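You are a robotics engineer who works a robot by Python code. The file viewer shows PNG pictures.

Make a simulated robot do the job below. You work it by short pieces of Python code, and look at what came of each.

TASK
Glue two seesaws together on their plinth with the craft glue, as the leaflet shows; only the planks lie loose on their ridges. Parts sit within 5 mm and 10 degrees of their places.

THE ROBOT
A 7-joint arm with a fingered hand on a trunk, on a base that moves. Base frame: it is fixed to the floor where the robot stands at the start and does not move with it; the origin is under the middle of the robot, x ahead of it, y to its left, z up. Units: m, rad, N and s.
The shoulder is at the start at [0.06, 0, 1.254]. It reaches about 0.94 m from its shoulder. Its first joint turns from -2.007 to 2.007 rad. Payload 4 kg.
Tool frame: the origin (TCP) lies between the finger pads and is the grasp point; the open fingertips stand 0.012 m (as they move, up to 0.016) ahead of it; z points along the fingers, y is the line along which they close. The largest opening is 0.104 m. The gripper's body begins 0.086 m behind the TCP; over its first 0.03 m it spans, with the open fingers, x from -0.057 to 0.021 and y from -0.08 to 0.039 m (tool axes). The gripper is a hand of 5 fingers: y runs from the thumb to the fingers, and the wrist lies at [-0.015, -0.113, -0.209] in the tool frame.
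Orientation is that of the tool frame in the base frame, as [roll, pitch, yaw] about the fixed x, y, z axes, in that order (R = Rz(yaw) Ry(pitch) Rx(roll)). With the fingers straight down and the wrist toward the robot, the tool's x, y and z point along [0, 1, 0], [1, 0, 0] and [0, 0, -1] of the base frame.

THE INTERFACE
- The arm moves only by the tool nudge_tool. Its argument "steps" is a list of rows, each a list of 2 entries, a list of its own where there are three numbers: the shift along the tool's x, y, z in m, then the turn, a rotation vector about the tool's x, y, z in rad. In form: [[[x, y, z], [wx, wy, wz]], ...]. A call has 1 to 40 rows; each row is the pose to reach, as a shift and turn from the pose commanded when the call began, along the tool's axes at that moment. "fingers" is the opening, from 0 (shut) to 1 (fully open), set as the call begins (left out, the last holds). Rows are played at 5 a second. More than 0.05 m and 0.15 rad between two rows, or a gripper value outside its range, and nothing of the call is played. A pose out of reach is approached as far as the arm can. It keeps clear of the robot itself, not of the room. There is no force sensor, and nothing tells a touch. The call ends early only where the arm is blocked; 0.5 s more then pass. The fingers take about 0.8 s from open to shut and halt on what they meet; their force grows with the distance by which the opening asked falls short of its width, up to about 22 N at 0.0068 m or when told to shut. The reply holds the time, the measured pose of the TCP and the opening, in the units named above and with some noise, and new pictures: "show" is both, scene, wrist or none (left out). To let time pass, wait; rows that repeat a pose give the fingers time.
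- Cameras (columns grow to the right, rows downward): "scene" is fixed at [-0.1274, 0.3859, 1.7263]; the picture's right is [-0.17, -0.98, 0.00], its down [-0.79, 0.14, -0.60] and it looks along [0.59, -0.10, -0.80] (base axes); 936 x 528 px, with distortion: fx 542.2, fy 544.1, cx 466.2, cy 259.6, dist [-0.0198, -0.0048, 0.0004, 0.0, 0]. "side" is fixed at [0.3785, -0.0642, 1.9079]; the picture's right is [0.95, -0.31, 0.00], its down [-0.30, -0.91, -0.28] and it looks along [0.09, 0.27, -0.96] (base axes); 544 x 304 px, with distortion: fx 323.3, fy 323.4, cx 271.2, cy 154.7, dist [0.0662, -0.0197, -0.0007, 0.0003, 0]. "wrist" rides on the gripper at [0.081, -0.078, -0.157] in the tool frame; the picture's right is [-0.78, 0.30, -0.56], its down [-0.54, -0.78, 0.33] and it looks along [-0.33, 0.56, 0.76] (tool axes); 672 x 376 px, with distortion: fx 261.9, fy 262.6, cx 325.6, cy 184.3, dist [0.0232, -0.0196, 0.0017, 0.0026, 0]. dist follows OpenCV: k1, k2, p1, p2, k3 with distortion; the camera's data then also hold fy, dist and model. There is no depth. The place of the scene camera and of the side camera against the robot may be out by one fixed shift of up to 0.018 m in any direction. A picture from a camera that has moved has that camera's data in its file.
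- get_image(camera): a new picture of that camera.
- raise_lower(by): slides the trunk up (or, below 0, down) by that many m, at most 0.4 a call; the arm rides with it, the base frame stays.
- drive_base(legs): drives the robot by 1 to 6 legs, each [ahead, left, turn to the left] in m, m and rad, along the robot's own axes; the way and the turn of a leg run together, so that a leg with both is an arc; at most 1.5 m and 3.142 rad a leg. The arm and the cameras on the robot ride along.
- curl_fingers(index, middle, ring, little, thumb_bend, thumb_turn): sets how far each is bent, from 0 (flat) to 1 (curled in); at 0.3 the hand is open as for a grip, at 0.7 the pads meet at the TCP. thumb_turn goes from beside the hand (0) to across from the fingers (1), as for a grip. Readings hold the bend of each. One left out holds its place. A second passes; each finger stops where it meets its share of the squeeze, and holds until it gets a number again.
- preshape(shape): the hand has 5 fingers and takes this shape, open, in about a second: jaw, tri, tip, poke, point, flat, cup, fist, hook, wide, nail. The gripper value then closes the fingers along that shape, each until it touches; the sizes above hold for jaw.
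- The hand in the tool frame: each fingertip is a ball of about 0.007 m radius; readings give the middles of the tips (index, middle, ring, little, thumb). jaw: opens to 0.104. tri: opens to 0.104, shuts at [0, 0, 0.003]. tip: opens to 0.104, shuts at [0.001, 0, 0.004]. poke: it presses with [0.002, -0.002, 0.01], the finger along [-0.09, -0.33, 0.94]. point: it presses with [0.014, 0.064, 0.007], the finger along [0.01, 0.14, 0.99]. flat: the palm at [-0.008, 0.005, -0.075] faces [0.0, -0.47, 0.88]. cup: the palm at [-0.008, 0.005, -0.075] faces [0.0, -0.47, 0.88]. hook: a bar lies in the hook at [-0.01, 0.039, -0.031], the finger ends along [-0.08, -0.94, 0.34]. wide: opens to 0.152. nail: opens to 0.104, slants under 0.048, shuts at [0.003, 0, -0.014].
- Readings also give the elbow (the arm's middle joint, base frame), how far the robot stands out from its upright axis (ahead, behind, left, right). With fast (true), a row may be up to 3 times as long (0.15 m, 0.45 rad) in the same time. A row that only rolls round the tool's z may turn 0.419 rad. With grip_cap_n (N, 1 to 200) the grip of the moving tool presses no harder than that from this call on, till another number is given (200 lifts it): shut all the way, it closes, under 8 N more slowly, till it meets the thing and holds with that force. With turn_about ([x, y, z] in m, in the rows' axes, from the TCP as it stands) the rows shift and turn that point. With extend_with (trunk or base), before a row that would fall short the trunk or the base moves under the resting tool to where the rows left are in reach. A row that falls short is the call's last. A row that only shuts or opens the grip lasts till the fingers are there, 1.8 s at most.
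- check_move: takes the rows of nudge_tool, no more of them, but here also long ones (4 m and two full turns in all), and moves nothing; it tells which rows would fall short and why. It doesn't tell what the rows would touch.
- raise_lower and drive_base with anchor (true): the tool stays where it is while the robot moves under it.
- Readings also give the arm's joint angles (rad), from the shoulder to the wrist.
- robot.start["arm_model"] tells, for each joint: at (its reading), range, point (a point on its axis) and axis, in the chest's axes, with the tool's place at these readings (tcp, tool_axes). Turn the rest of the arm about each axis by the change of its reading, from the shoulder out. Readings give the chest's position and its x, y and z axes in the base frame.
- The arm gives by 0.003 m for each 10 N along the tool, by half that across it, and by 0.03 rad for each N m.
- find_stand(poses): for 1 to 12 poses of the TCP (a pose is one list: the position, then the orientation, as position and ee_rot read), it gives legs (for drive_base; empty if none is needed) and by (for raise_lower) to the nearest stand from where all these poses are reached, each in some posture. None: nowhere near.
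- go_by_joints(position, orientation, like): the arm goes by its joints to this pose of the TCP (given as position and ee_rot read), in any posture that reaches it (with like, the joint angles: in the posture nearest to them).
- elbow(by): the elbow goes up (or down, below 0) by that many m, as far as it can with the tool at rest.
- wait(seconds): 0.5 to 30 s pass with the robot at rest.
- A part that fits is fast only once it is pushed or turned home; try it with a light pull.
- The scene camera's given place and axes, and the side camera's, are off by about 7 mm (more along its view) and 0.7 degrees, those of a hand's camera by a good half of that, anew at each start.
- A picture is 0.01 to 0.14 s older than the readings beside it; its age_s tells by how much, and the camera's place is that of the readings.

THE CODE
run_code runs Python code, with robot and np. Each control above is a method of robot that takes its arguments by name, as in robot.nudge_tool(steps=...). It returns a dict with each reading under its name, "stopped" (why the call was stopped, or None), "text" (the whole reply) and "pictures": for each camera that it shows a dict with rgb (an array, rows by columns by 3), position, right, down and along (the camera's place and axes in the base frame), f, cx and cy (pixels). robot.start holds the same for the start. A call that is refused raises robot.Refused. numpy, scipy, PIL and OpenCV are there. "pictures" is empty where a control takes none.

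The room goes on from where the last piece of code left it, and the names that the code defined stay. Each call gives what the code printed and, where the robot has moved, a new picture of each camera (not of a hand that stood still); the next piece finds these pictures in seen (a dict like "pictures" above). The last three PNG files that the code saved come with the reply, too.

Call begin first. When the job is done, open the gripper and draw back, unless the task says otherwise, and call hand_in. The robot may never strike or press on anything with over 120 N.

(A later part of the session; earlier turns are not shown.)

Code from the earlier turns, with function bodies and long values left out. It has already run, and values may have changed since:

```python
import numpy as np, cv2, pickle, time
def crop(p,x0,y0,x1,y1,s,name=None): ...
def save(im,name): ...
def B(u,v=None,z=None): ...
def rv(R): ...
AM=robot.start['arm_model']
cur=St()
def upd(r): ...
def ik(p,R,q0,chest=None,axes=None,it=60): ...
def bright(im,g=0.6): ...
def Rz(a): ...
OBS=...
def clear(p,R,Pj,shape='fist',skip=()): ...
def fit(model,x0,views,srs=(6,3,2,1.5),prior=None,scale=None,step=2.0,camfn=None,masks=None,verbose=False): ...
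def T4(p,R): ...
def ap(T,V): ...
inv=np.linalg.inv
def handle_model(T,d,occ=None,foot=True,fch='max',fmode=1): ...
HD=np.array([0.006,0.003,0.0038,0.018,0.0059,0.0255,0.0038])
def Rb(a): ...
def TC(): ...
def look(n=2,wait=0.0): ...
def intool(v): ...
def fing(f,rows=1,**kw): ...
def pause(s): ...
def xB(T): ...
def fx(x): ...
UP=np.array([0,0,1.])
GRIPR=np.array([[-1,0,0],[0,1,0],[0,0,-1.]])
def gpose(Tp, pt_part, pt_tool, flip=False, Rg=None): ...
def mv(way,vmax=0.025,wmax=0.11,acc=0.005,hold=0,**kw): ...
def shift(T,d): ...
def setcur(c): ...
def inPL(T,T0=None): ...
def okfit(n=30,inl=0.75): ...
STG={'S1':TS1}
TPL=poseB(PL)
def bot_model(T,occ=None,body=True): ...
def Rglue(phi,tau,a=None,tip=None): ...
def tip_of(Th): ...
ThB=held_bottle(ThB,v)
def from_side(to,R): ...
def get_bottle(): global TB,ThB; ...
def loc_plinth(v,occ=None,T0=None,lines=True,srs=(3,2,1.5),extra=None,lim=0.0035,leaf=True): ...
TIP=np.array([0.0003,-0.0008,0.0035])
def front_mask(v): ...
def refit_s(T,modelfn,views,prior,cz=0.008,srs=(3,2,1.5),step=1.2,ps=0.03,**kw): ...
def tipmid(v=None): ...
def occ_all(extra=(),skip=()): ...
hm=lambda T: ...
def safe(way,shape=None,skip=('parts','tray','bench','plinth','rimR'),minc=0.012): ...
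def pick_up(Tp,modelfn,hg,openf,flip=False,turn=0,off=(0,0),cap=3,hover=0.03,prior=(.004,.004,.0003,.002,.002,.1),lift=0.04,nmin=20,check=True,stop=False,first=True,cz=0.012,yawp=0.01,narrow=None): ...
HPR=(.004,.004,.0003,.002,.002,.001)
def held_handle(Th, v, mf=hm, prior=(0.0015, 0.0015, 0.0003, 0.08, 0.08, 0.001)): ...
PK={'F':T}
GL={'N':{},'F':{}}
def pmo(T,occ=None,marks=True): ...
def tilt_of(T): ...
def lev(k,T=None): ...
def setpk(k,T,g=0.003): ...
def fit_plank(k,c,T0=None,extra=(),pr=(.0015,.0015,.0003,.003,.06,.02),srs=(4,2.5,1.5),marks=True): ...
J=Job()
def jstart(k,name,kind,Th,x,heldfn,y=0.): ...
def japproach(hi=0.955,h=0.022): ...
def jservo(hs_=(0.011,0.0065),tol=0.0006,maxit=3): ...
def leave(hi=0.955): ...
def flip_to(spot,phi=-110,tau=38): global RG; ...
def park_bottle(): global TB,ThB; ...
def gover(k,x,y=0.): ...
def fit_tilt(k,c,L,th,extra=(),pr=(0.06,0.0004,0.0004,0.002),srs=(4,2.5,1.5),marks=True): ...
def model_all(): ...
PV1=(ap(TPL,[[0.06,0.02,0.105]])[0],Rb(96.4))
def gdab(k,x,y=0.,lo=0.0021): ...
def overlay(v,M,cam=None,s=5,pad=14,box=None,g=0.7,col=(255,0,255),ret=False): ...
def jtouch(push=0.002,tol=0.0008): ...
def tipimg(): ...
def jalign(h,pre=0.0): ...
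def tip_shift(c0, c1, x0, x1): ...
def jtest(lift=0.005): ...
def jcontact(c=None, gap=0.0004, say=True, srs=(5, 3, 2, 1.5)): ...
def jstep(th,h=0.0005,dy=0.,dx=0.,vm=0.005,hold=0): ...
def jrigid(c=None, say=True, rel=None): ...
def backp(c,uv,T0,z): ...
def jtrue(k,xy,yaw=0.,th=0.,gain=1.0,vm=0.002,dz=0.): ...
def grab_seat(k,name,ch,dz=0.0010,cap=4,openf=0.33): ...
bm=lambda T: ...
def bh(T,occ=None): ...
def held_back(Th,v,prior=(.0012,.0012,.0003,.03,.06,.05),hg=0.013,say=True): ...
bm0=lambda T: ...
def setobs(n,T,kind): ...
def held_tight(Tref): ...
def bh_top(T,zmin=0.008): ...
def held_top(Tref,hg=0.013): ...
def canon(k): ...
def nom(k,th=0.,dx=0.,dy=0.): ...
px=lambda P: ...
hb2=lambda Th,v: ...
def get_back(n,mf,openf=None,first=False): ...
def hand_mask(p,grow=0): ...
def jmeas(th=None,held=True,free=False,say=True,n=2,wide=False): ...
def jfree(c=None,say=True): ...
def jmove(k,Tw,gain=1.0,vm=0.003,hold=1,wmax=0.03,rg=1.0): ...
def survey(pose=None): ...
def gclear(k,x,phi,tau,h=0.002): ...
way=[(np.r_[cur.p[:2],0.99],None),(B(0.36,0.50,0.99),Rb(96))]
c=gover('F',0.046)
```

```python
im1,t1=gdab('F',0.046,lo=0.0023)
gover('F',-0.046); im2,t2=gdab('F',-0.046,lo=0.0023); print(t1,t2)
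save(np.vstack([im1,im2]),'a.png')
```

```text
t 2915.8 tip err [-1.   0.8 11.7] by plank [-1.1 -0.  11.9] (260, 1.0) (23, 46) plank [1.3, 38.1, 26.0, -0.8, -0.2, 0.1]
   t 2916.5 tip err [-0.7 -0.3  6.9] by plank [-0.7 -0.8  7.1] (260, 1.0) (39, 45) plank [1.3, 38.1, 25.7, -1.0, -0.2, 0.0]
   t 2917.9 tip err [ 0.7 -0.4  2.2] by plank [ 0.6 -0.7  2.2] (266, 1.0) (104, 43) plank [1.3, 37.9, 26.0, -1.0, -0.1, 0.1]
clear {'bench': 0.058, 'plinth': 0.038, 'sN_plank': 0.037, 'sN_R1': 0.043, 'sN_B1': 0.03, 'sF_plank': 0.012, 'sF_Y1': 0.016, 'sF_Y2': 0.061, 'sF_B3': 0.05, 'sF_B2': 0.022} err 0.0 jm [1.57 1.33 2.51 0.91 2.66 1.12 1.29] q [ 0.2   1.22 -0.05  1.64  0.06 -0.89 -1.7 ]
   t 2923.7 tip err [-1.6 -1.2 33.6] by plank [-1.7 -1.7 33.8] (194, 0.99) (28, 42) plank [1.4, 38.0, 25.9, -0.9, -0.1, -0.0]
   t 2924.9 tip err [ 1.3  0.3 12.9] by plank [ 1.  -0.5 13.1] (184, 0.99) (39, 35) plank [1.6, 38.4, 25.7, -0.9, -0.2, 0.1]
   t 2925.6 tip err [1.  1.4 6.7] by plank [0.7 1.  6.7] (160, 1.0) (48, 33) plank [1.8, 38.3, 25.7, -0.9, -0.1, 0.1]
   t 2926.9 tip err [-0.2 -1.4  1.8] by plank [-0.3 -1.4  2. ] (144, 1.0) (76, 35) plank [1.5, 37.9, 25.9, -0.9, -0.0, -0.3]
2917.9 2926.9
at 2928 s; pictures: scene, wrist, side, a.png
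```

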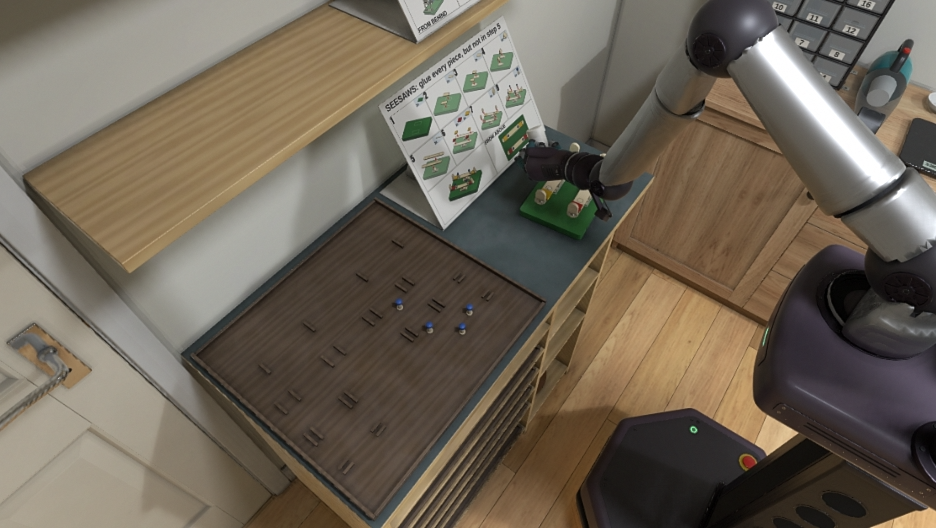

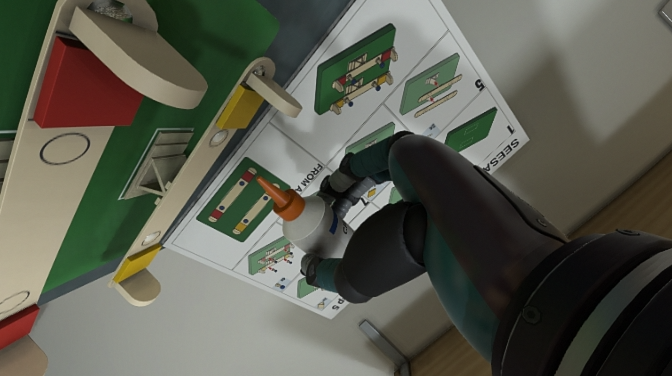

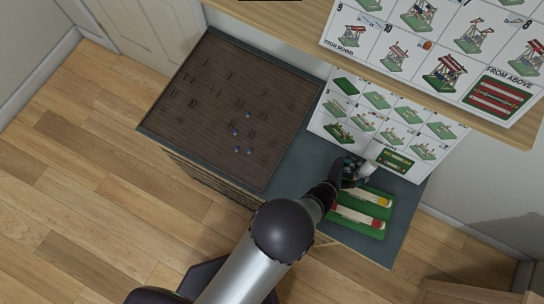

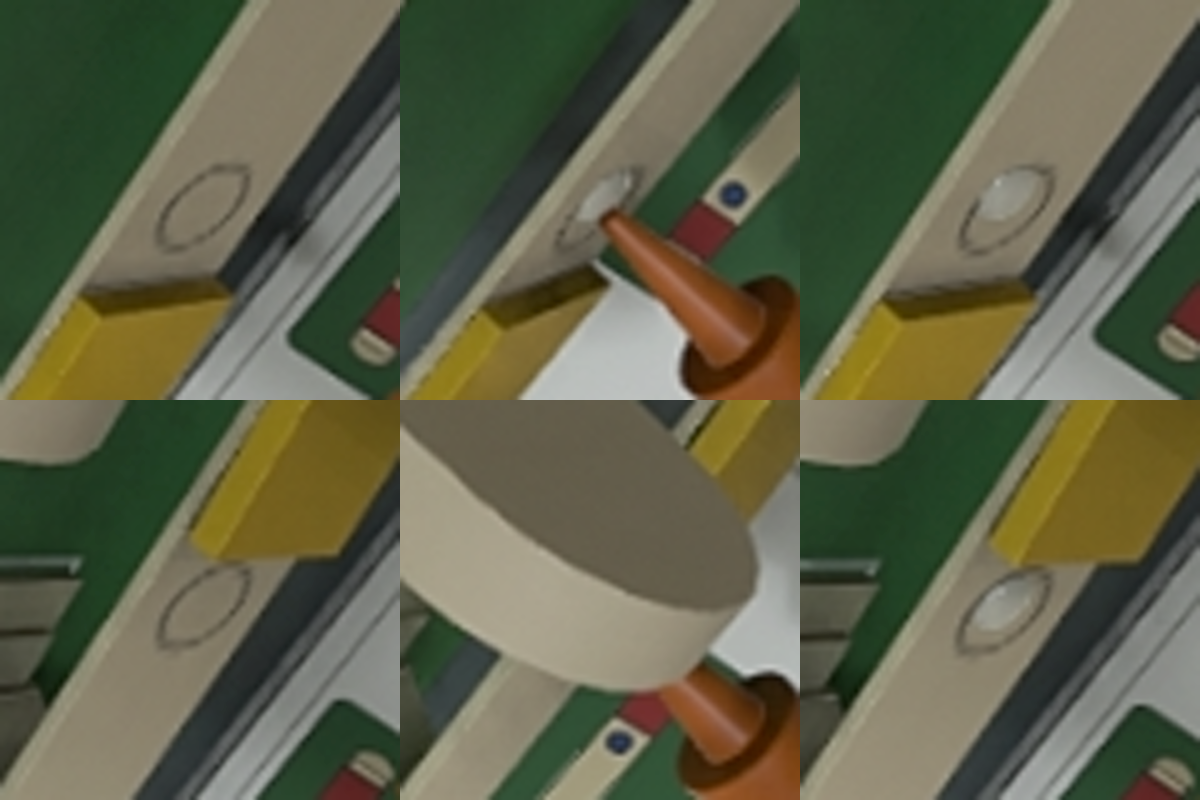

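```python
park_bottle(); from_side(B(0.24,0.56,0.98),Rb(90)); upd(robot.preshape(shape='tip')); fing(0.28)
def get_handle(n):
    OBS.pop('x'+n,None)
    p,R=gpose(STG[n],[0.0012,0,0.0213],TIP); way=[(p+UP*0.075,R)]; safe(way+[(p,R)],'pt',minc=0.006); mv(way,vmax=0.04,wmax=0.14)
    Th,v=pick_up(STG[n],hm,0.0213,None,off=(0.0012,0),cap=2.5,prior=HPR,yawp=0.001,nmin=16,first=False,lift=0.045)
    Th=held_handle(Th,v); okfit(16,0.6); get_handle.v=v; return Th
Th=get_handle('H3'); print(cur.t); v=get_handle.v
save(overlay(v,hm(v['T']@Th),s=8,box=(285,190,365,270)),'a.png')
```

```text
clear {'bench': 0.015, 'tray': 0.06, 'plinth': 0.061, 'rimR': 0.059, 'sN_plank': 0.071, 'sN_B1': 0.057, 'sF_plank': 0.068, 'sF_Y1': 0.067, 'sF_B2': 0.058} err 0.0 jm [0.93 0.87 1.8  0.42 2.44 0.43 1.3 ] q [ 0.98  1.83  0.66  2.05 -0.42 -1.56  0.44]
parked [0.2752, 0.4243, 0.821, -0.0, -1.0, -0.0] 191 0.91 t 2942.6
clear {'bench': 0.065, 'bottle': 0.043} err 0.0001 jm [0.56 0.92 1.38 0.31 1.04 0.36 1.71] q [ 0.61  1.09  0.86  1.63 -1.82  0.54  1.29]
clear {'xH1': 0.073, 'xH4': 0.02} err 0.0001 jm [1.44 1.34 1.73 0.96 0.78 1.01 0.88] q [ 0.13  1.36  0.75  1.56 -2.08  0.96  2.12]
clear {'xH1': 0.077, 'xH4': 0.03} err 0.0002 jm [1.78 1.41 1.75 1.02 0.83 1.02 0.92] q [ 0.15  1.3   0.78  1.6  -2.03  0.98  2.08]
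hover [0.0834, 0.506, 0.825, -20.0, 0.0, -0.0] 32 0.17 0.0296
low [  1.1  -1.  -14.6]
at [ 0.3  0.4 -0.3]
w 0.0092 0.0102 [[1.2, 11.3, 4.1], [2.2, -12.1, 2.7]]
held foot [ 2.5 -0.4 25. ] head [2.2 0.7 3.7] [-3.1  1.   0. ] 22 0.1 0.95 s 0.011 mid [ 1.7 -0.4  3.4]
2964.5
at 2965 s; pictures: scene, wrist, side, a.png
```

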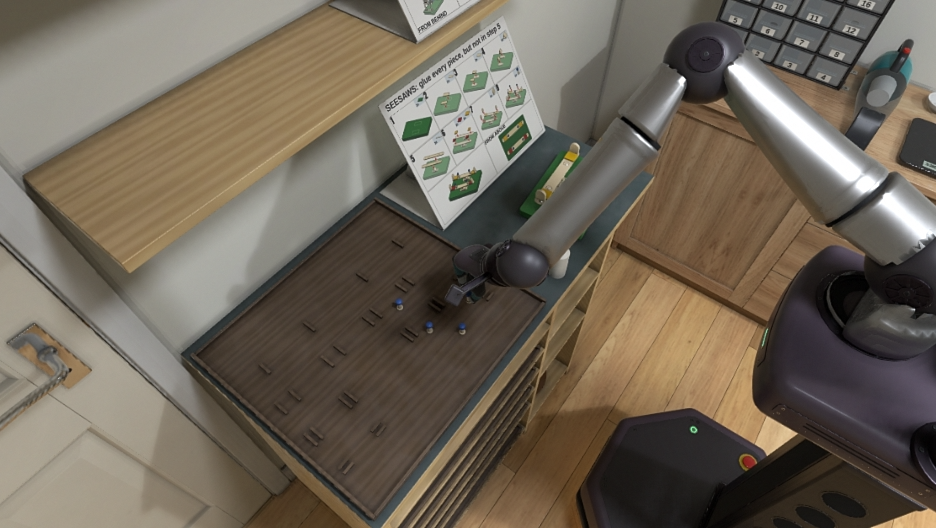

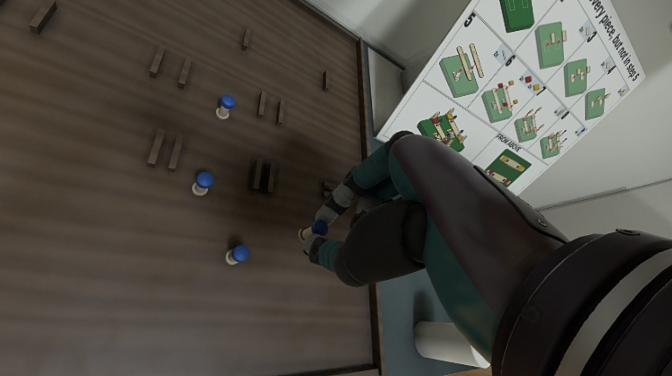

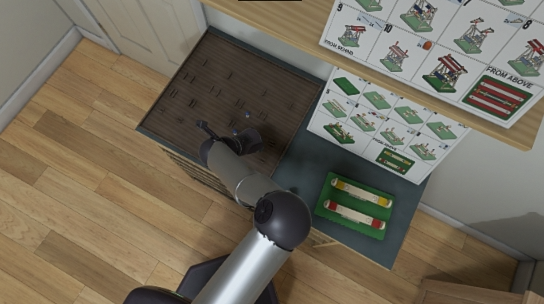

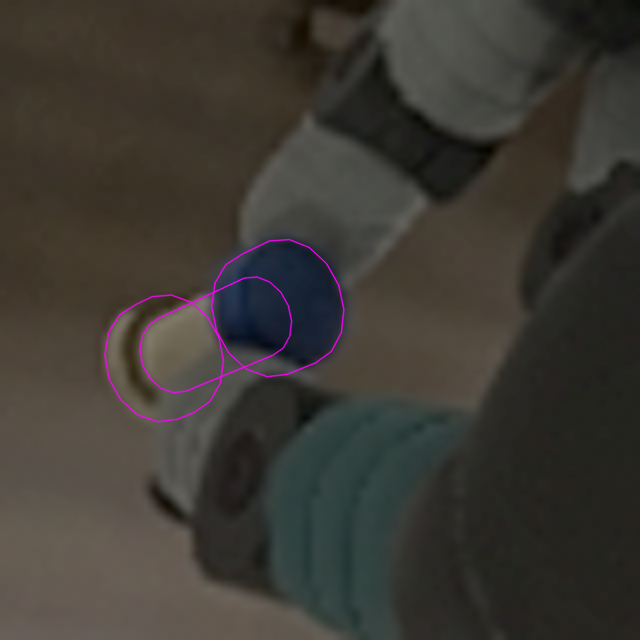

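```python
def held_handle(Th,v,mf=hm,prior=(.0015,.0015,.0003,.06,.06,.001),step=0.6,ps=0.01,srs=(3,2,1.5)):
    Tc=shift(Th,[0,0,0.0213]); f=lambda T:mf(shift(T,[0,0,-0.0213]))
    Tc=refit_s(Tc,f,[intool(v)],prior,cz=-0.009,masks=[front_mask(v)],ps=ps,step=step,srs=srs); Th=shift(Tc,[0,0,-0.0213])
    print('held foot',np.round(Th[:3,3]*1000,1),'head',np.round(Tc[:3,3]*1000,1),np.round(np.degrees(rv((GRIPR.T@Th[:3,:3]))),1),fit.n,round(fit.med,2),round(fit.inl,2),'s %.3f'%refit_s.s,'mid',np.round(tipmid(v)*1000,1)); return Th
def held_head(Tref):
    return lambda Th,v:held_handle(Tref,v,mf=lambda T:handle_model(T,HD,foot=False),prior=(.0008,.0008,.0001,.001,.001,.001),ps=0.004,srs=(2.5,1.5))
def carry_handle(Th):
    way=[(np.r_[cur.p[:2],0.975],None),(B(0.32,0.56,0.985),Rb(96))]; safe(way,minc=0.008); mv(way,vmax=0.04,wmax=0.14); v=look(3); carry_handle.v=v; return held_handle(Th,v)
Th=carry_handle(Th); v=carry_handle.v; im1=overlay(v,hm(v['T']@Th),s=8,box=(285,190,365,270)); canon('F')
jstart('F','H3','handle',Th,0.046,held_head(Th)); J.th=0.
japproach(0.985,h=0.022); jservo(hs_=(0.011,0.006),maxit=1)
c=J.c; save(np.hstack([im1,overlay(c,pmo(PK['F'])+hm(c['T']@J.Th),s=8,box=(270,190,360,270))]),'a.png')
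```

```text
clear {'xH4': 0.065} err 0.0002 jm [1.18 1.35 1.67 0.92 0.92 0.99 0.98] q [ 0.77  1.07  0.84  1.59 -1.51  0.36  0.79]
held foot [ 1.5 -0.9 25. ] head [1.5 0.6 3.7] [-4.   0.   0.1] 35 0.09 0.97 s -0.005 mid [ 0.8 -0.3  4.2]
clear {'sN_plank': 0.046, 'sN_R2': 0.045, 'sN_B4': 0.044} err 0.0002 jm [0.77 1.23 1.44 1.06 1.33 1.52 2.2 ] q [ 1.15  1.47  1.05  1.29 -1.25  0.39 -0.08]
held foot [ 1.5 -0.8 25. ] head [1.5 0.7 3.7] [-4.   0.   0.1] 20 0.14 1.0 s 0.001 mid [ 0.8 -0.3  4.2]
   t 2974.3 plank [1.2, 37.0, 26.2, -0.8, 0.0, 0.3] (189, 0.98) part err [0.7, 0.6, 21.3, 0.1, -0.3, -0.5]
held foot [ 1.  -1.1 25. ] head [1.  0.4 3.7] [-4.   0.   0.1] 21 0.06 1.0 s 0.001 mid [ 0.3 -0.6  3.4]
   t 2975.2 plank [1.4, 37.3, 26.2, -0.9, 0.0, 0.2] (177, 0.98) part err [0.2, -1.0, 12.8, 0.2, -0.0, -0.0]
held foot [ 1.5 -1.2 25. ] head [1.4 0.3 3.7] [-4.   0.   0.1] 21 0.09 1.0 s 0.001 mid [ 0.8 -0.3  3.9]
   t 2976.0 plank [1.4, 37.3, 26.2, -0.7, 0.0, 0.4] (177, 0.97) part err [-0.3, 0.7, 6.2, -0.4, -0.0, -0.2]
held foot [ 1.5 -1.2 24.9] head [1.5 0.3 3.7] [-4.   0.   0.1] 21 0.12 1.0 s 0.001 mid [ 0.8 -0.3  3.9]
   t 2976.6 plank [1.1, 37.3, 26.2, -0.7, 0.0, 0.3] (178, 0.97) part err [-0.0, -0.5, 5.3, -0.0, 0.0, 0.4]
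at 2977 s; pictures: scene, wrist, side, a.png
```

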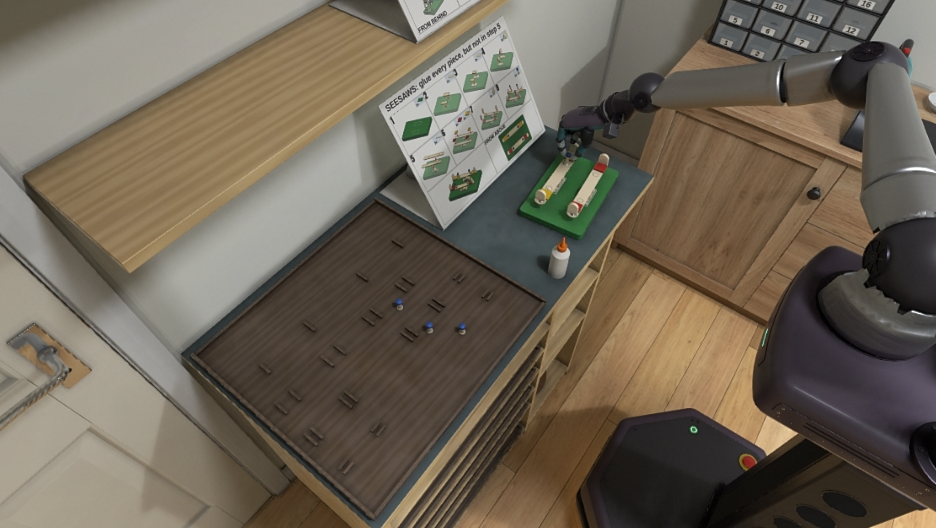

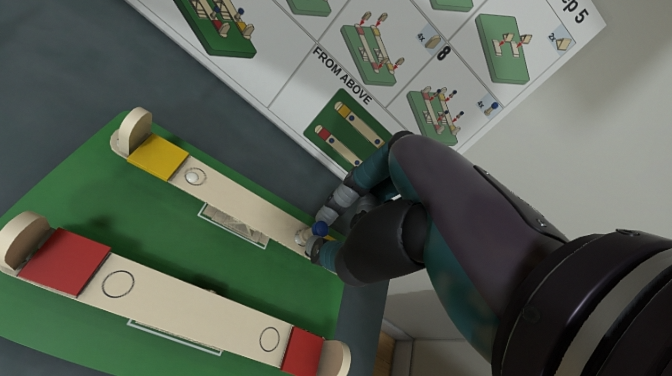

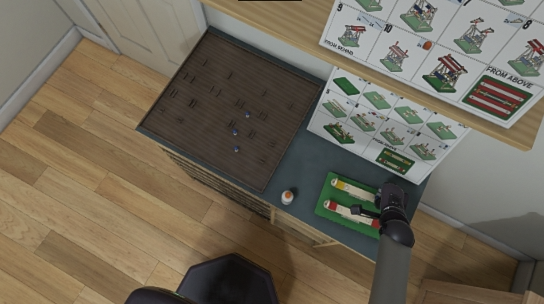

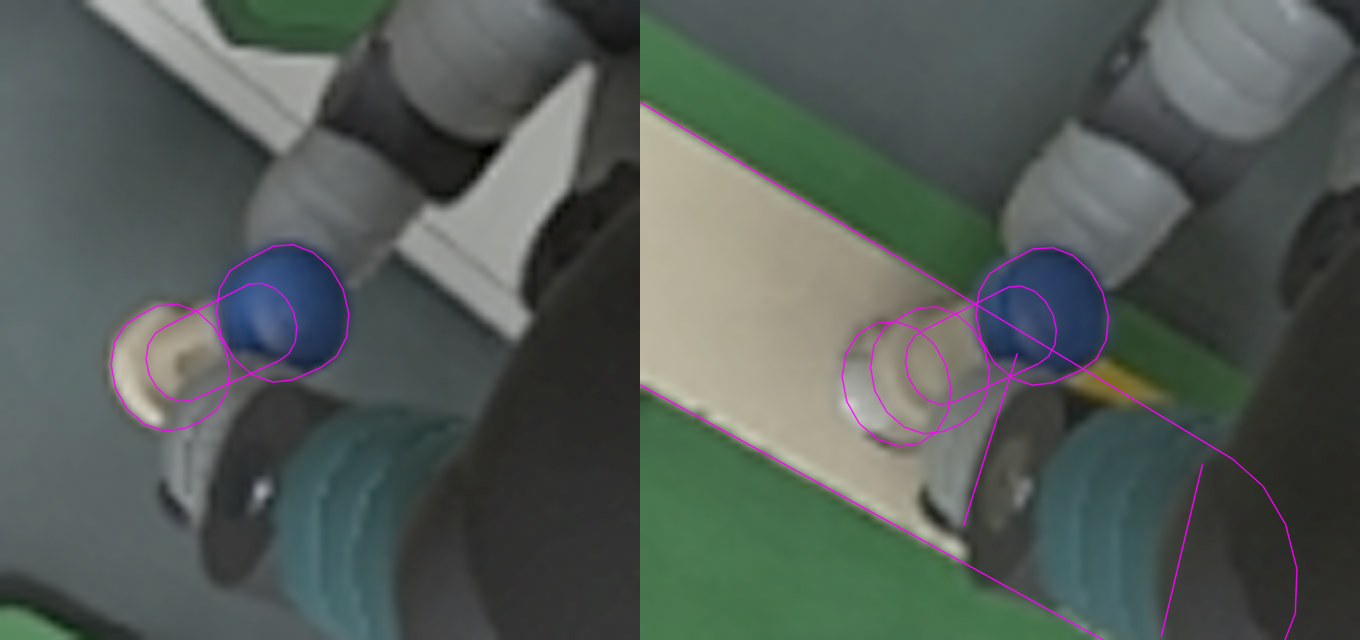

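```python
def hshow(name='a.png'):
    c=J.c; save(np.hstack([bright(crop(c,275,200,350,270,8),0.8),overlay(c,pmo(PK[J.k])+hm(c['T']@J.Th),s=8,box=(275,200,350,270))]),name)
jalign(0.004,0.022); jtouch(push=0.0012); hshow()
```

```text
held foot [ 1.5 -1.2 24.9] head [1.5 0.2 3.7] [-4.   0.   0.1] 21 0.09 1.0 s 0.001 mid [ 0.8 -0.3  3.9]
   t 2977.3 plank [1.5, 37.4, 26.3, -0.6, 0.0, 0.8] (176, 0.97) part err [0.4, 0.7, 4.3, -0.1, -0.1, 0.6]
held foot [ 1.5 -1.2 25. ] head [1.5 0.3 3.7] [-4.   0.   0.1] 21 0.11 1.0 s 0.001 mid [ 0.8 -0.3  3.9]
   t 2978.0 plank [1.4, 37.1, 26.3, -0.7, 0.0, 0.4] (174, 0.98) part err [0.1, -0.1, 1.7, 0.0, -0.2, 1.0]
held foot [ 1.5 -1.3 24.9] head [1.5 0.2 3.7] [-4.   0.   0.1] 21 0.1 1.0 s 0.001 mid [ 0.8 -0.3  3.9]
   t 2978.7 plank [1.2, 37.2, 26.3, -0.4, -0.0, 2.1] (178, 0.97) part err [0.1, 0.2, -0.0, -0.3, -0.2, -0.7]
at 2980 s; pictures: scene, wrist, side, a.png
```

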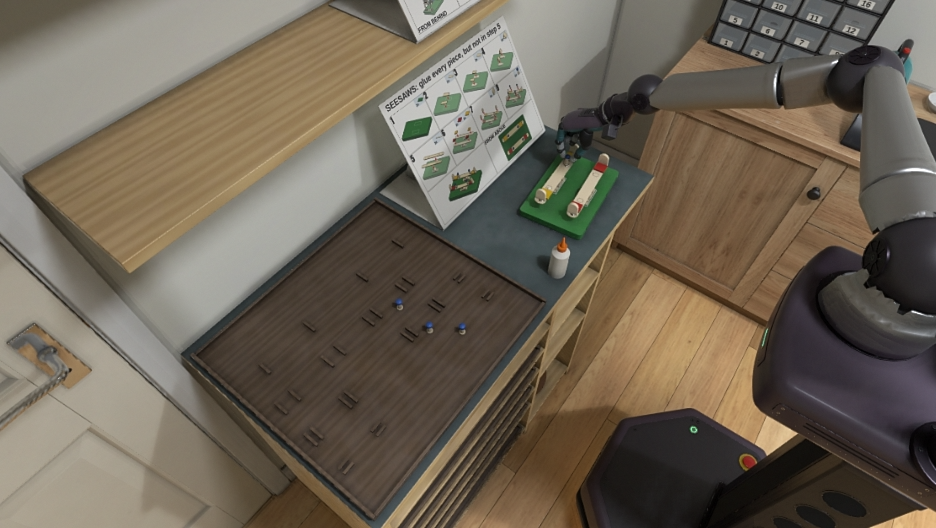

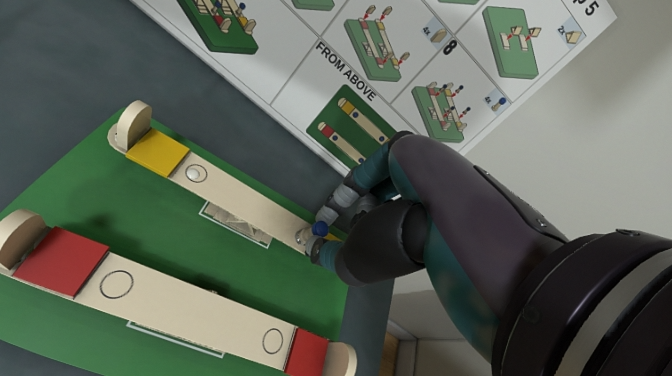

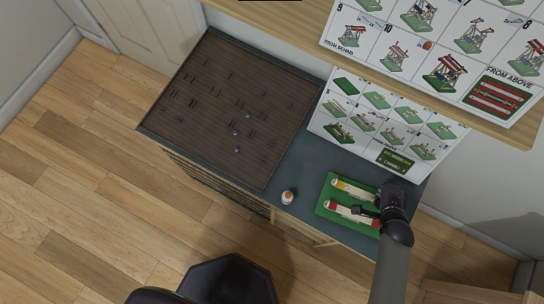

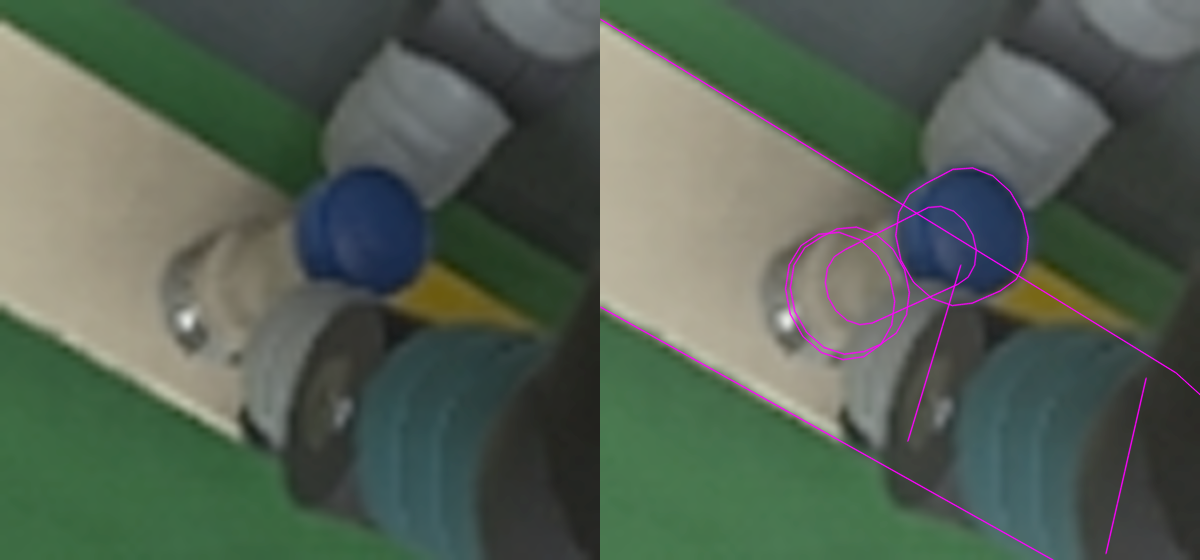

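```python
pause(20); jmeas(); c0=J.c; tip_shift.T=PK['F'].copy(); T=PK['F']
mv([(cur.p-T[:3,0]*0.0025,None,0.0015)],hold=2); jmeas(wide=True); print('shift px',tip_shift(c0,J.c,-0.056,-0.036)); hshow()
```

```text
held foot [ 1.5 -0.9 25. ] head [1.5 0.6 3.7] [-4.   0.   0.1] 21 0.09 1.0 s 0.001 mid [ 0.8 -0.3  3.9]
   t 3002.8 plank [1.2, 36.2, 26.1, 0.4, -0.1, 1.2] (194, 0.93) part err [0.1, 0.9, -0.6, -1.1, -0.1, 0.2]
held foot [ 0.7 -0.7 25. ] head [0.7 0.7 3.7] [-4.   0.   0.1] 20 0.1 1.0 s 0.001 mid [ 0.9 -0.3  3.7]
   t 3005.8 plank [0.3, 36.3, 26.2, 0.1, -0.0, 0.3] (186, 0.94) part err [-0.2, 1.1, -1.1, -0.9, -0.2, 1.1]
shift px [1.82 1.02 1.  ]
at 3006 s; pictures: scene, wrist, side, a.png
```

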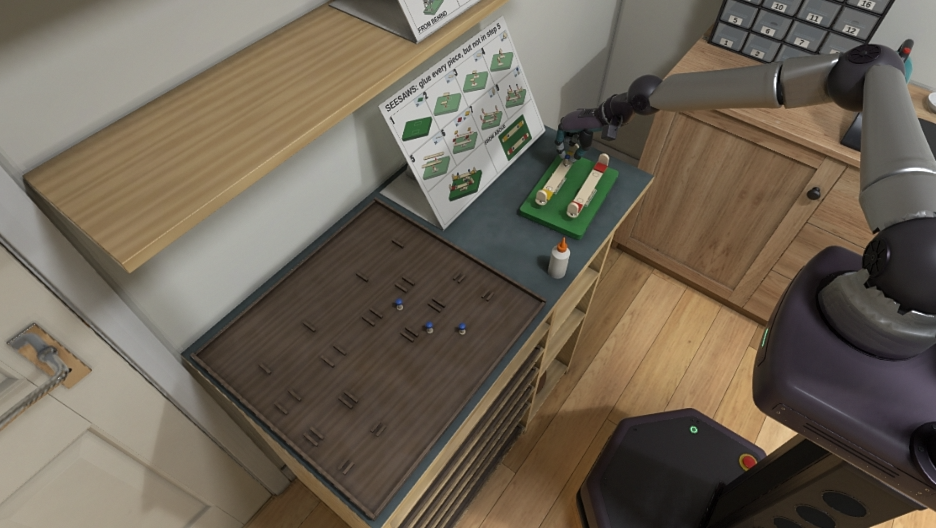

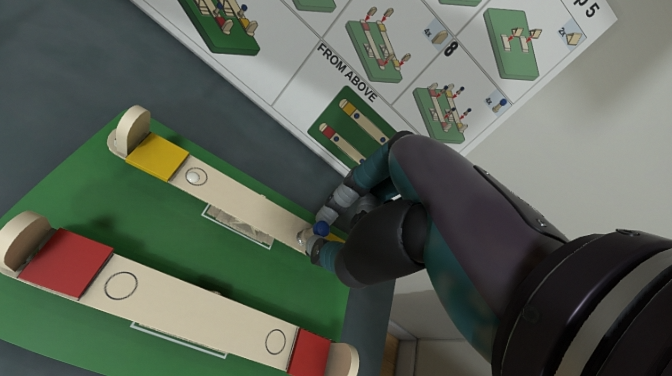

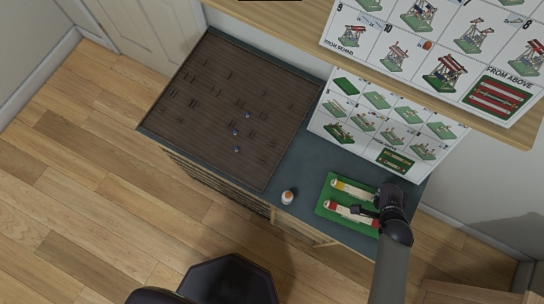

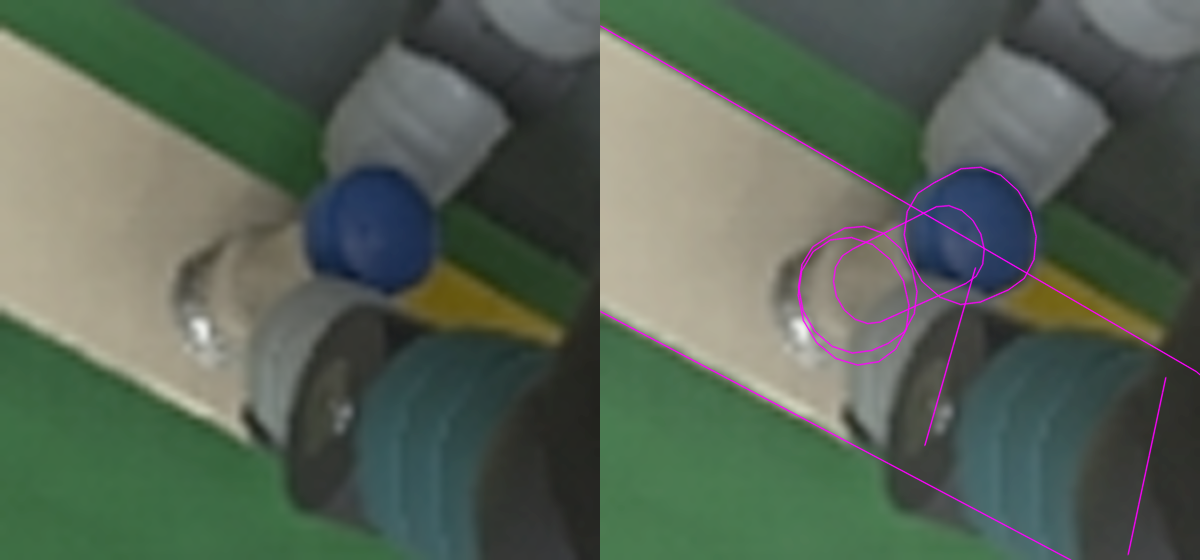

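```python
jmove('F',nom('F',7.0),vm=0.004,wmax=0.04,hold=0); jmove('F',nom('F',13.6),vm=0.004,wmax=0.04); hshow()
```

```text
clear {'sN_plank': 0.028, 'sN_R2': 0.027, 'sN_B4': 0.033} err 0.0 jm [0.78 1.08 1.38 1.12 1.7  1.49 2.69] q [ 1.18  1.63  1.18  1.16 -1.1   0.52 -0.31]
held foot [ 0.9 -0.8 25. ] head [0.9 0.7 3.7] [-4.   0.   0.1] 7 1.21 0.43 s 0.000 mid [ 0.7 -0.5  3. ]
   (held fit poor, kept)
   t 3010.3 plank [2.8, 36.7, 26.0, 1.8, -0.1, 0.7] (208, 0.97) part err [-2.6, 1.1, -6.2, -2.6, 0.1, 7.3]
   free: plank [2.6, 37.1, 25.2, 2.1, -0.3, 1.3] 161 0.99 err [-2.4, 0.5, -4.9, -2.8, 0.3, 6.7] tip z 20.9
clear {'sN_plank': 0.021, 'sN_R2': 0.02, 'sN_B4': 0.024} err 0.0 jm [0.77 0.95 1.25 0.96 1.82 1.32 2.54] q [ 1.18  1.75  1.32  1.   -0.94  0.69 -0.46]
held foot [ 1.2 -1.  25. ] head [1.2 0.5 3.7] [-4.   0.   0.1] 5 0.69 0.6 s -0.000 mid [1.5 0.4 2.6]
   (held fit poor, kept)
   t 3018.1 plank [3.0, 35.9, 26.0, 1.7, -0.0, 12.0] (203, 0.96) part err [-2.8, 1.2, -6.4, -4.5, -0.2, 8.4]
   free: plank [2.5, 36.5, 24.9, 1.9, -0.2, 12.7] 166 0.97 err [-2.6, 0.4, -4.7, -4.7, 0.1, 7.7] tip z 1.0
at 3019 s; pictures: scene, wrist, side, a.png
```

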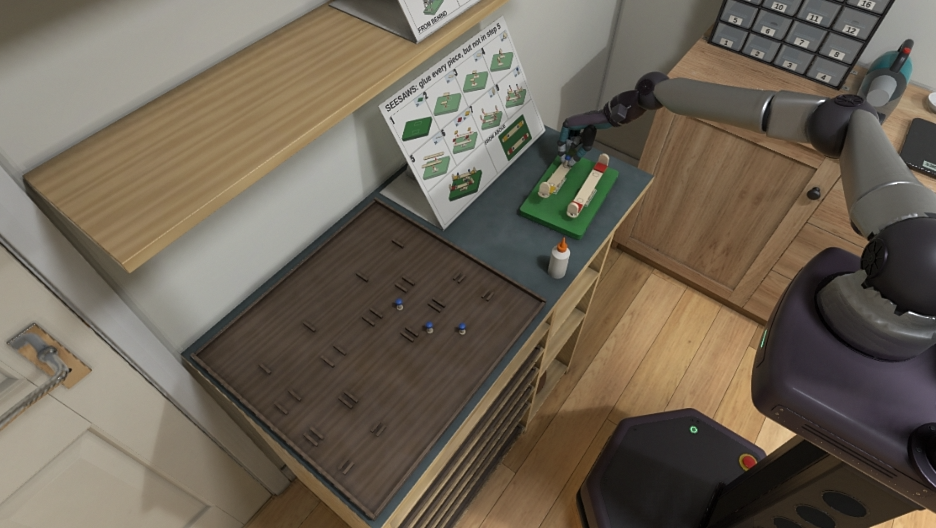

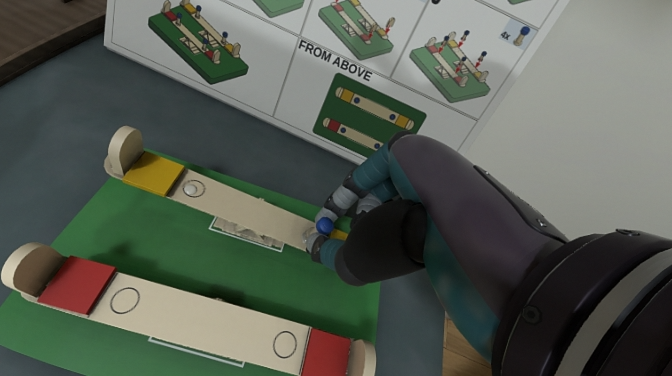

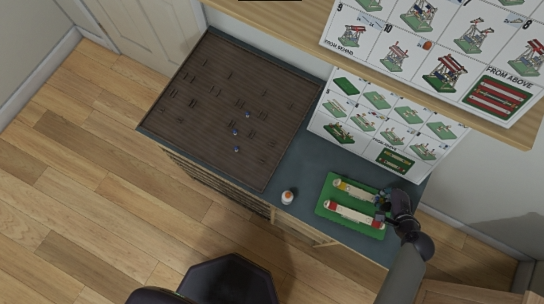

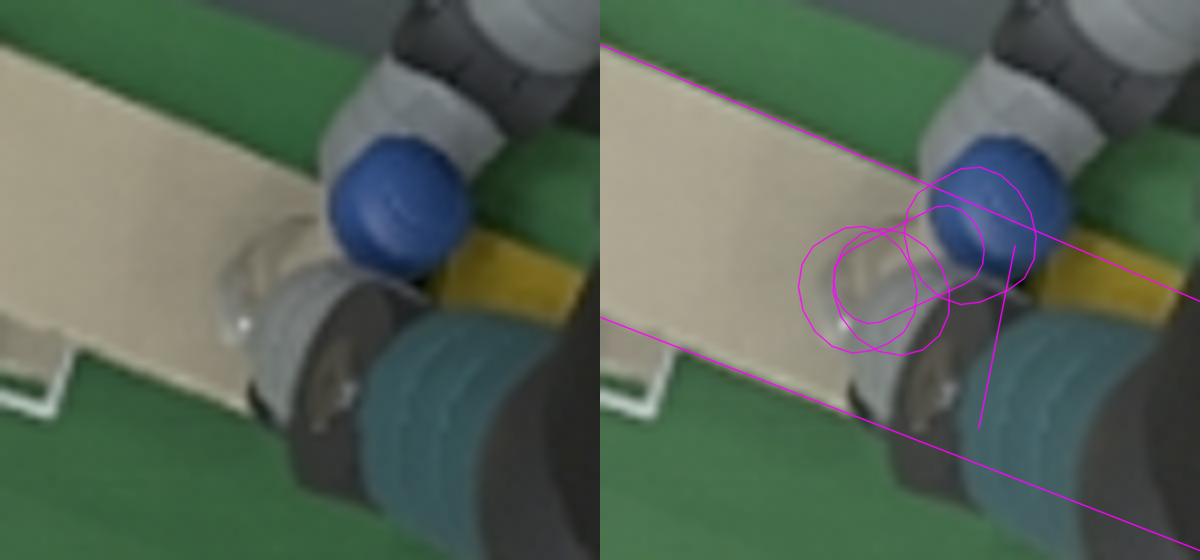

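```python
def fit_handle(k,n,views,pr=(.003,.003,.0003,.05,.05,.001)):
    T=PK[k]@GL[k][n][0]
    T=refit_s(T,lambda T:handle_model(T,HD,fmode=0),views,list(pr),cz=0.015,srs=(4,2.5,1.5),ps=0.01,step=0.6); rel=inv(PK[k])@T; print('  ',n,inPL(rel,np.eye(4)),fit.n,round(fit.inl,2)); return rel
def hrelease():
    k=J.k; fing(0.28); n=PK[k][:3,2]; mv([(cur.p+n*0.014,None,0.005),(cur.p+n*0.035,None,0.01)])
    GL[k][J.name]=(T4([J.rel[0,3],0,0],np.eye(3)),'handle'); setpk(k,PK[k]); v=look(); c=loc_plinth(v,occ=occ_all()); setcur(c)
    T=fit_tilt(k,c,lev(k),tilt_of(PK[k]),[],pr=(0.08,0.003,0.003,0.03),srs=(7,4,2.5,1.5)); print(inPL(T),fit.n,round(fit.inl,2),cur.t); setpk(k,T); J.c=c; return c
c=hrelease(); rel=fit_handle('F','H3',[c])
save(overlay(c,pmo(PK['F'])+hm(PK['F']@rel),s=6,box=(230,180,370,300)),'a.png')
```

```text
[3.4, 35.8, 26.2, 2.0, 0.2, 14.4] 158 0.97 3025.7
   H3 [44.7, 0.0, 0.0, 0.0, 0.0, 2.3] 31 0.77
at 3026 s; pictures: scene, wrist, side, a.png
```

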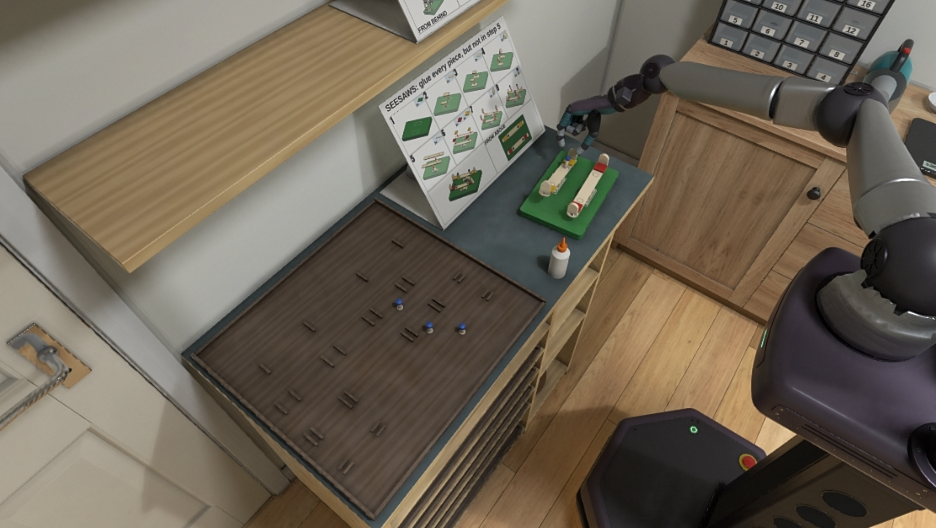

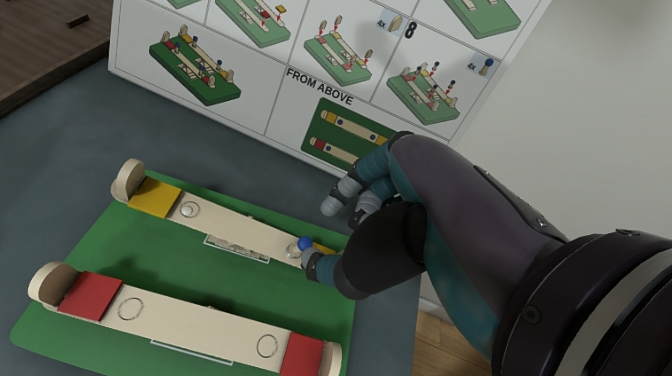

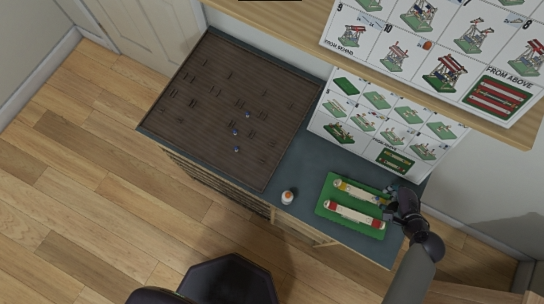

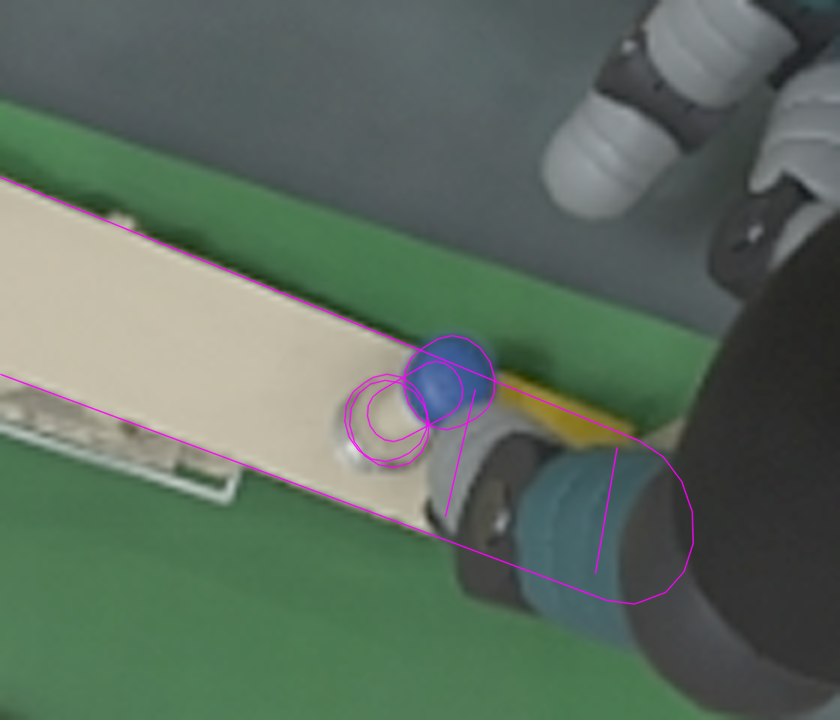

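```python
canon('F')
way=leave(0.98)+[(B(0.22,0.54,0.98),Rb(85))]; safe(way,minc=0.006); mv(way,vmax=0.045,wmax=0.14)
Th=get_handle('H4'); Th=carry_handle(Th); v=carry_handle.v; im1=overlay(v,hm(v['T']@Th),s=8,box=(285,190,365,270))
jstart('F','H4','handle',Th,-0.046,held_head(Th))
japproach(0.985,h=0.022); jservo(hs_=(0.011,0.006),maxit=1); jalign(0.004,0.03)
c=J.c; save(np.hstack([im1,overlay(c,pmo(PK['F'])+hm(c['T']@J.Th),s=8,box=(270,190,360,270))]),'a.png')
```

```text
clear {'bottle': 0.079, 'sN_plank': 0.062, 'sN_R2': 0.06, 'sN_B4': 0.046, 'sF_plank': 0.068, 'sF_Y1': 0.077, 'sF_Y2': 0.065, 'sF_B3': 0.056, 'sF_B2': 0.052, 'sF_H3': 0.045} err 0.0002 jm [0.73 1.05 1.18 0.94 1.08 1.15 1.39] q [ 0.35  0.88  0.53  1.71 -1.77  0.39  1.62]
clear {'xH1': 0.035} err 0.0 jm [1.58 1.26 1.86 0.92 0.91 1.06 0.8 ] q [-0.05  1.29  0.63  1.54 -1.95  0.92  2.2 ]
clear {'xH1': 0.044} err 0.0002 jm [1.93 1.47 1.87 1.04 0.96 1.06 0.85] q [-0.02  1.23  0.67  1.58 -1.9   0.93  2.15]
hover [0.0424, 0.4921, 0.825, -20.0, 0.0, -0.0] 32 0.15 0.0297
low [ -0.8   0.4 -14.6]
at [-0.2  0.5  0.3]
w 0.009 0.0095 [[1.5, 9.7, 4.3], [0.1, -13.9, 3.1]]
held foot [ 2.5 -1.9 24.5] head [ 1.9 -2.1  3.2] [ 0.6  1.5 -0. ] 30 0.12 0.97 s 0.007 mid [ 0.8 -2.1  3.7]
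clear {'xH1': 0.072} err 0.0001 jm [1.25 1.26 1.79 0.9  1.   1.03 0.9 ] q [ 0.7   1.01  0.72  1.59 -1.38  0.28  0.75]
held foot [ 2.7 -1.5 24.5] head [ 2.4 -1.8  3.2] [ 0.8  0.7 -0. ] 34 0.06 0.97 s -0.003 mid [ 1.  -2.6  3.5]
clear {'sN_plank': 0.055, 'sN_R1': 0.059, 'sN_B1': 0.063} err 0.0001 jm [0.79 1.2  1.34 1.06 1.47 1.32 2.25] q [ 1.14  1.51  1.16  1.3  -1.    0.58 -0.21]
held foot [ 2.  -1.6 24.5] head [ 1.7 -1.9  3.2] [ 0.8  0.7 -0. ] 23 0.04 1.0 s 0.000 mid [ 0.4 -2.8  3.6]
   t 3051.2 plank [3.3, 35.7, 26.2, 1.9, 0.2, 14.4] (54, 1.0) part err [1.3, 0.3, 22.2, 0.0, 0.1, 0.1]
held foot [ 2.  -1.6 24.5] head [ 1.8 -1.9  3.2] [ 0.8  0.7 -0. ] 23 0.04 1.0 s 0.000 mid [ 0.4 -2.8  3.6]
   t 3052.2 plank [3.3, 35.7, 26.2, 2.0, 0.2, 14.4] (47, 0.98) part err [0.3, -0.5, 10.6, 0.0, 0.1, 0.1]
held foot [ 2.  -1.6 24.5] head [ 1.7 -1.8  3.2] [ 0.8  0.7 -0. ] 22 0.12 1.0 s 0.000 mid [ 1.  -2.3  2.7]
   t 3053.1 plank [3.3, 35.5, 26.2, 2.1, 0.2, 14.4] (53, 0.96) part err [0.5, 0.8, 5.7, -0.1, -0.2, -0.0]
held foot [ 2.3 -1.3 24.5] head [ 2.  -1.6  3.2] [ 0.8  0.7 -0. ] 23 0.1 1.0 s 0.000 mid [ 1.  -2.3  2.7]
   t 3053.7 plank [3.4, 35.5, 26.2, 2.0, 0.2, 14.4] (53, 0.96) part err [-0.1, 0.3, 4.9, -0.1, -0.2, -0.0]
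held foot [ 2.2 -1.3 24.5] head [ 2.  -1.6  3.2] [ 0.8  0.7 -0. ] 23 0.08 1.0 s 0.000 mid [ 1.  -2.3  2.7]
   t 3054.7 plank [3.3, 35.7, 26.2, 2.0, 0.2, 14.4] (46, 0.96) part err [-0.4, 0.3, 4.5, -0.0, 0.3, -1.6]
at 3055 s; pictures: scene, wrist, side, a.png
```

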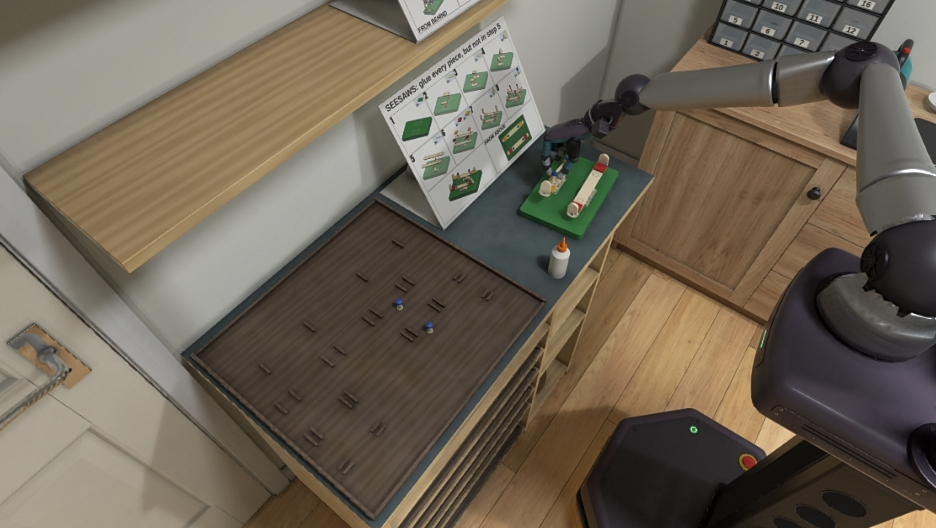

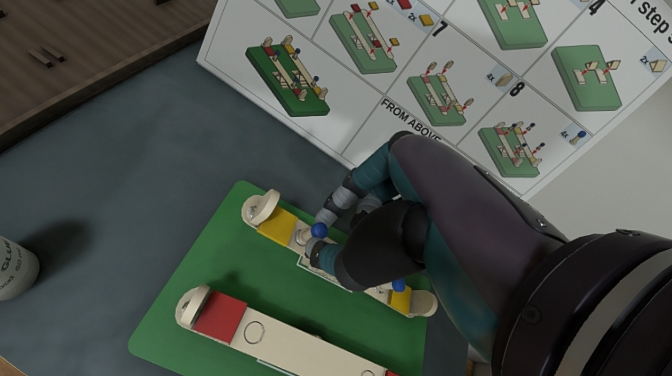

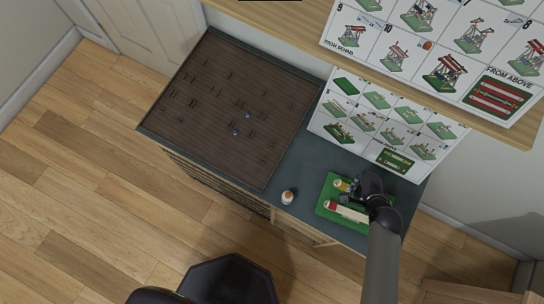

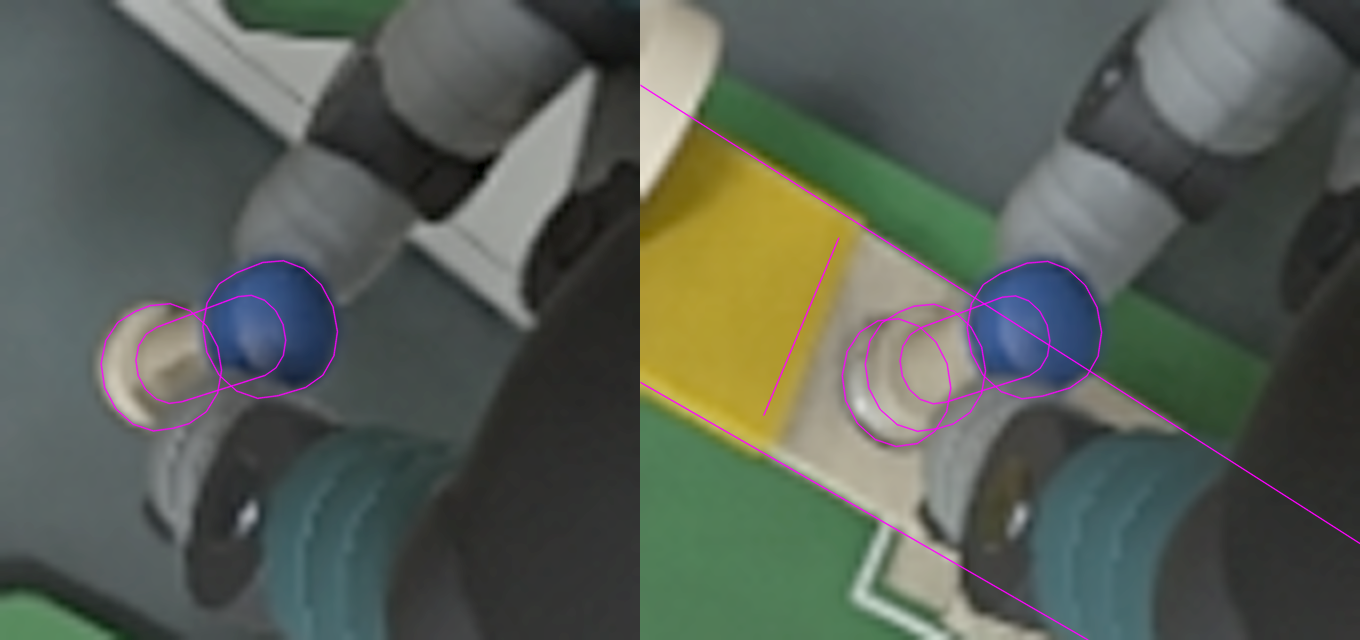

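```python
jtouch(push=0.0012); hshow()
```

```text
held foot [ 2.3 -1.3 24.5] head [ 2.  -1.6  3.2] [ 0.8  0.7 -0. ] 23 0.1 1.0 s 0.000 mid [ 1.  -2.3  2.7]
   t 3055.3 plank [3.4, 35.8, 26.2, 2.0, 0.2, 14.4] (48, 0.96) part err [0.5, 0.0, 3.4, 0.1, 0.4, -1.7]
held foot [ 2.3 -1.3 24.5] head [ 2.  -1.6  3.2] [ 0.8  0.7 -0. ] 22 0.08 1.0 s 0.000 mid [ 1.  -2.3  2.7]
   t 3056.0 plank [3.6, 35.6, 26.1, 2.4, 0.3, 13.8] (52, 0.96) part err [-0.2, 0.9, -1.4, -0.4, 0.5, -1.2]
at 3057 s; pictures: scene, wrist, side, a.png
```

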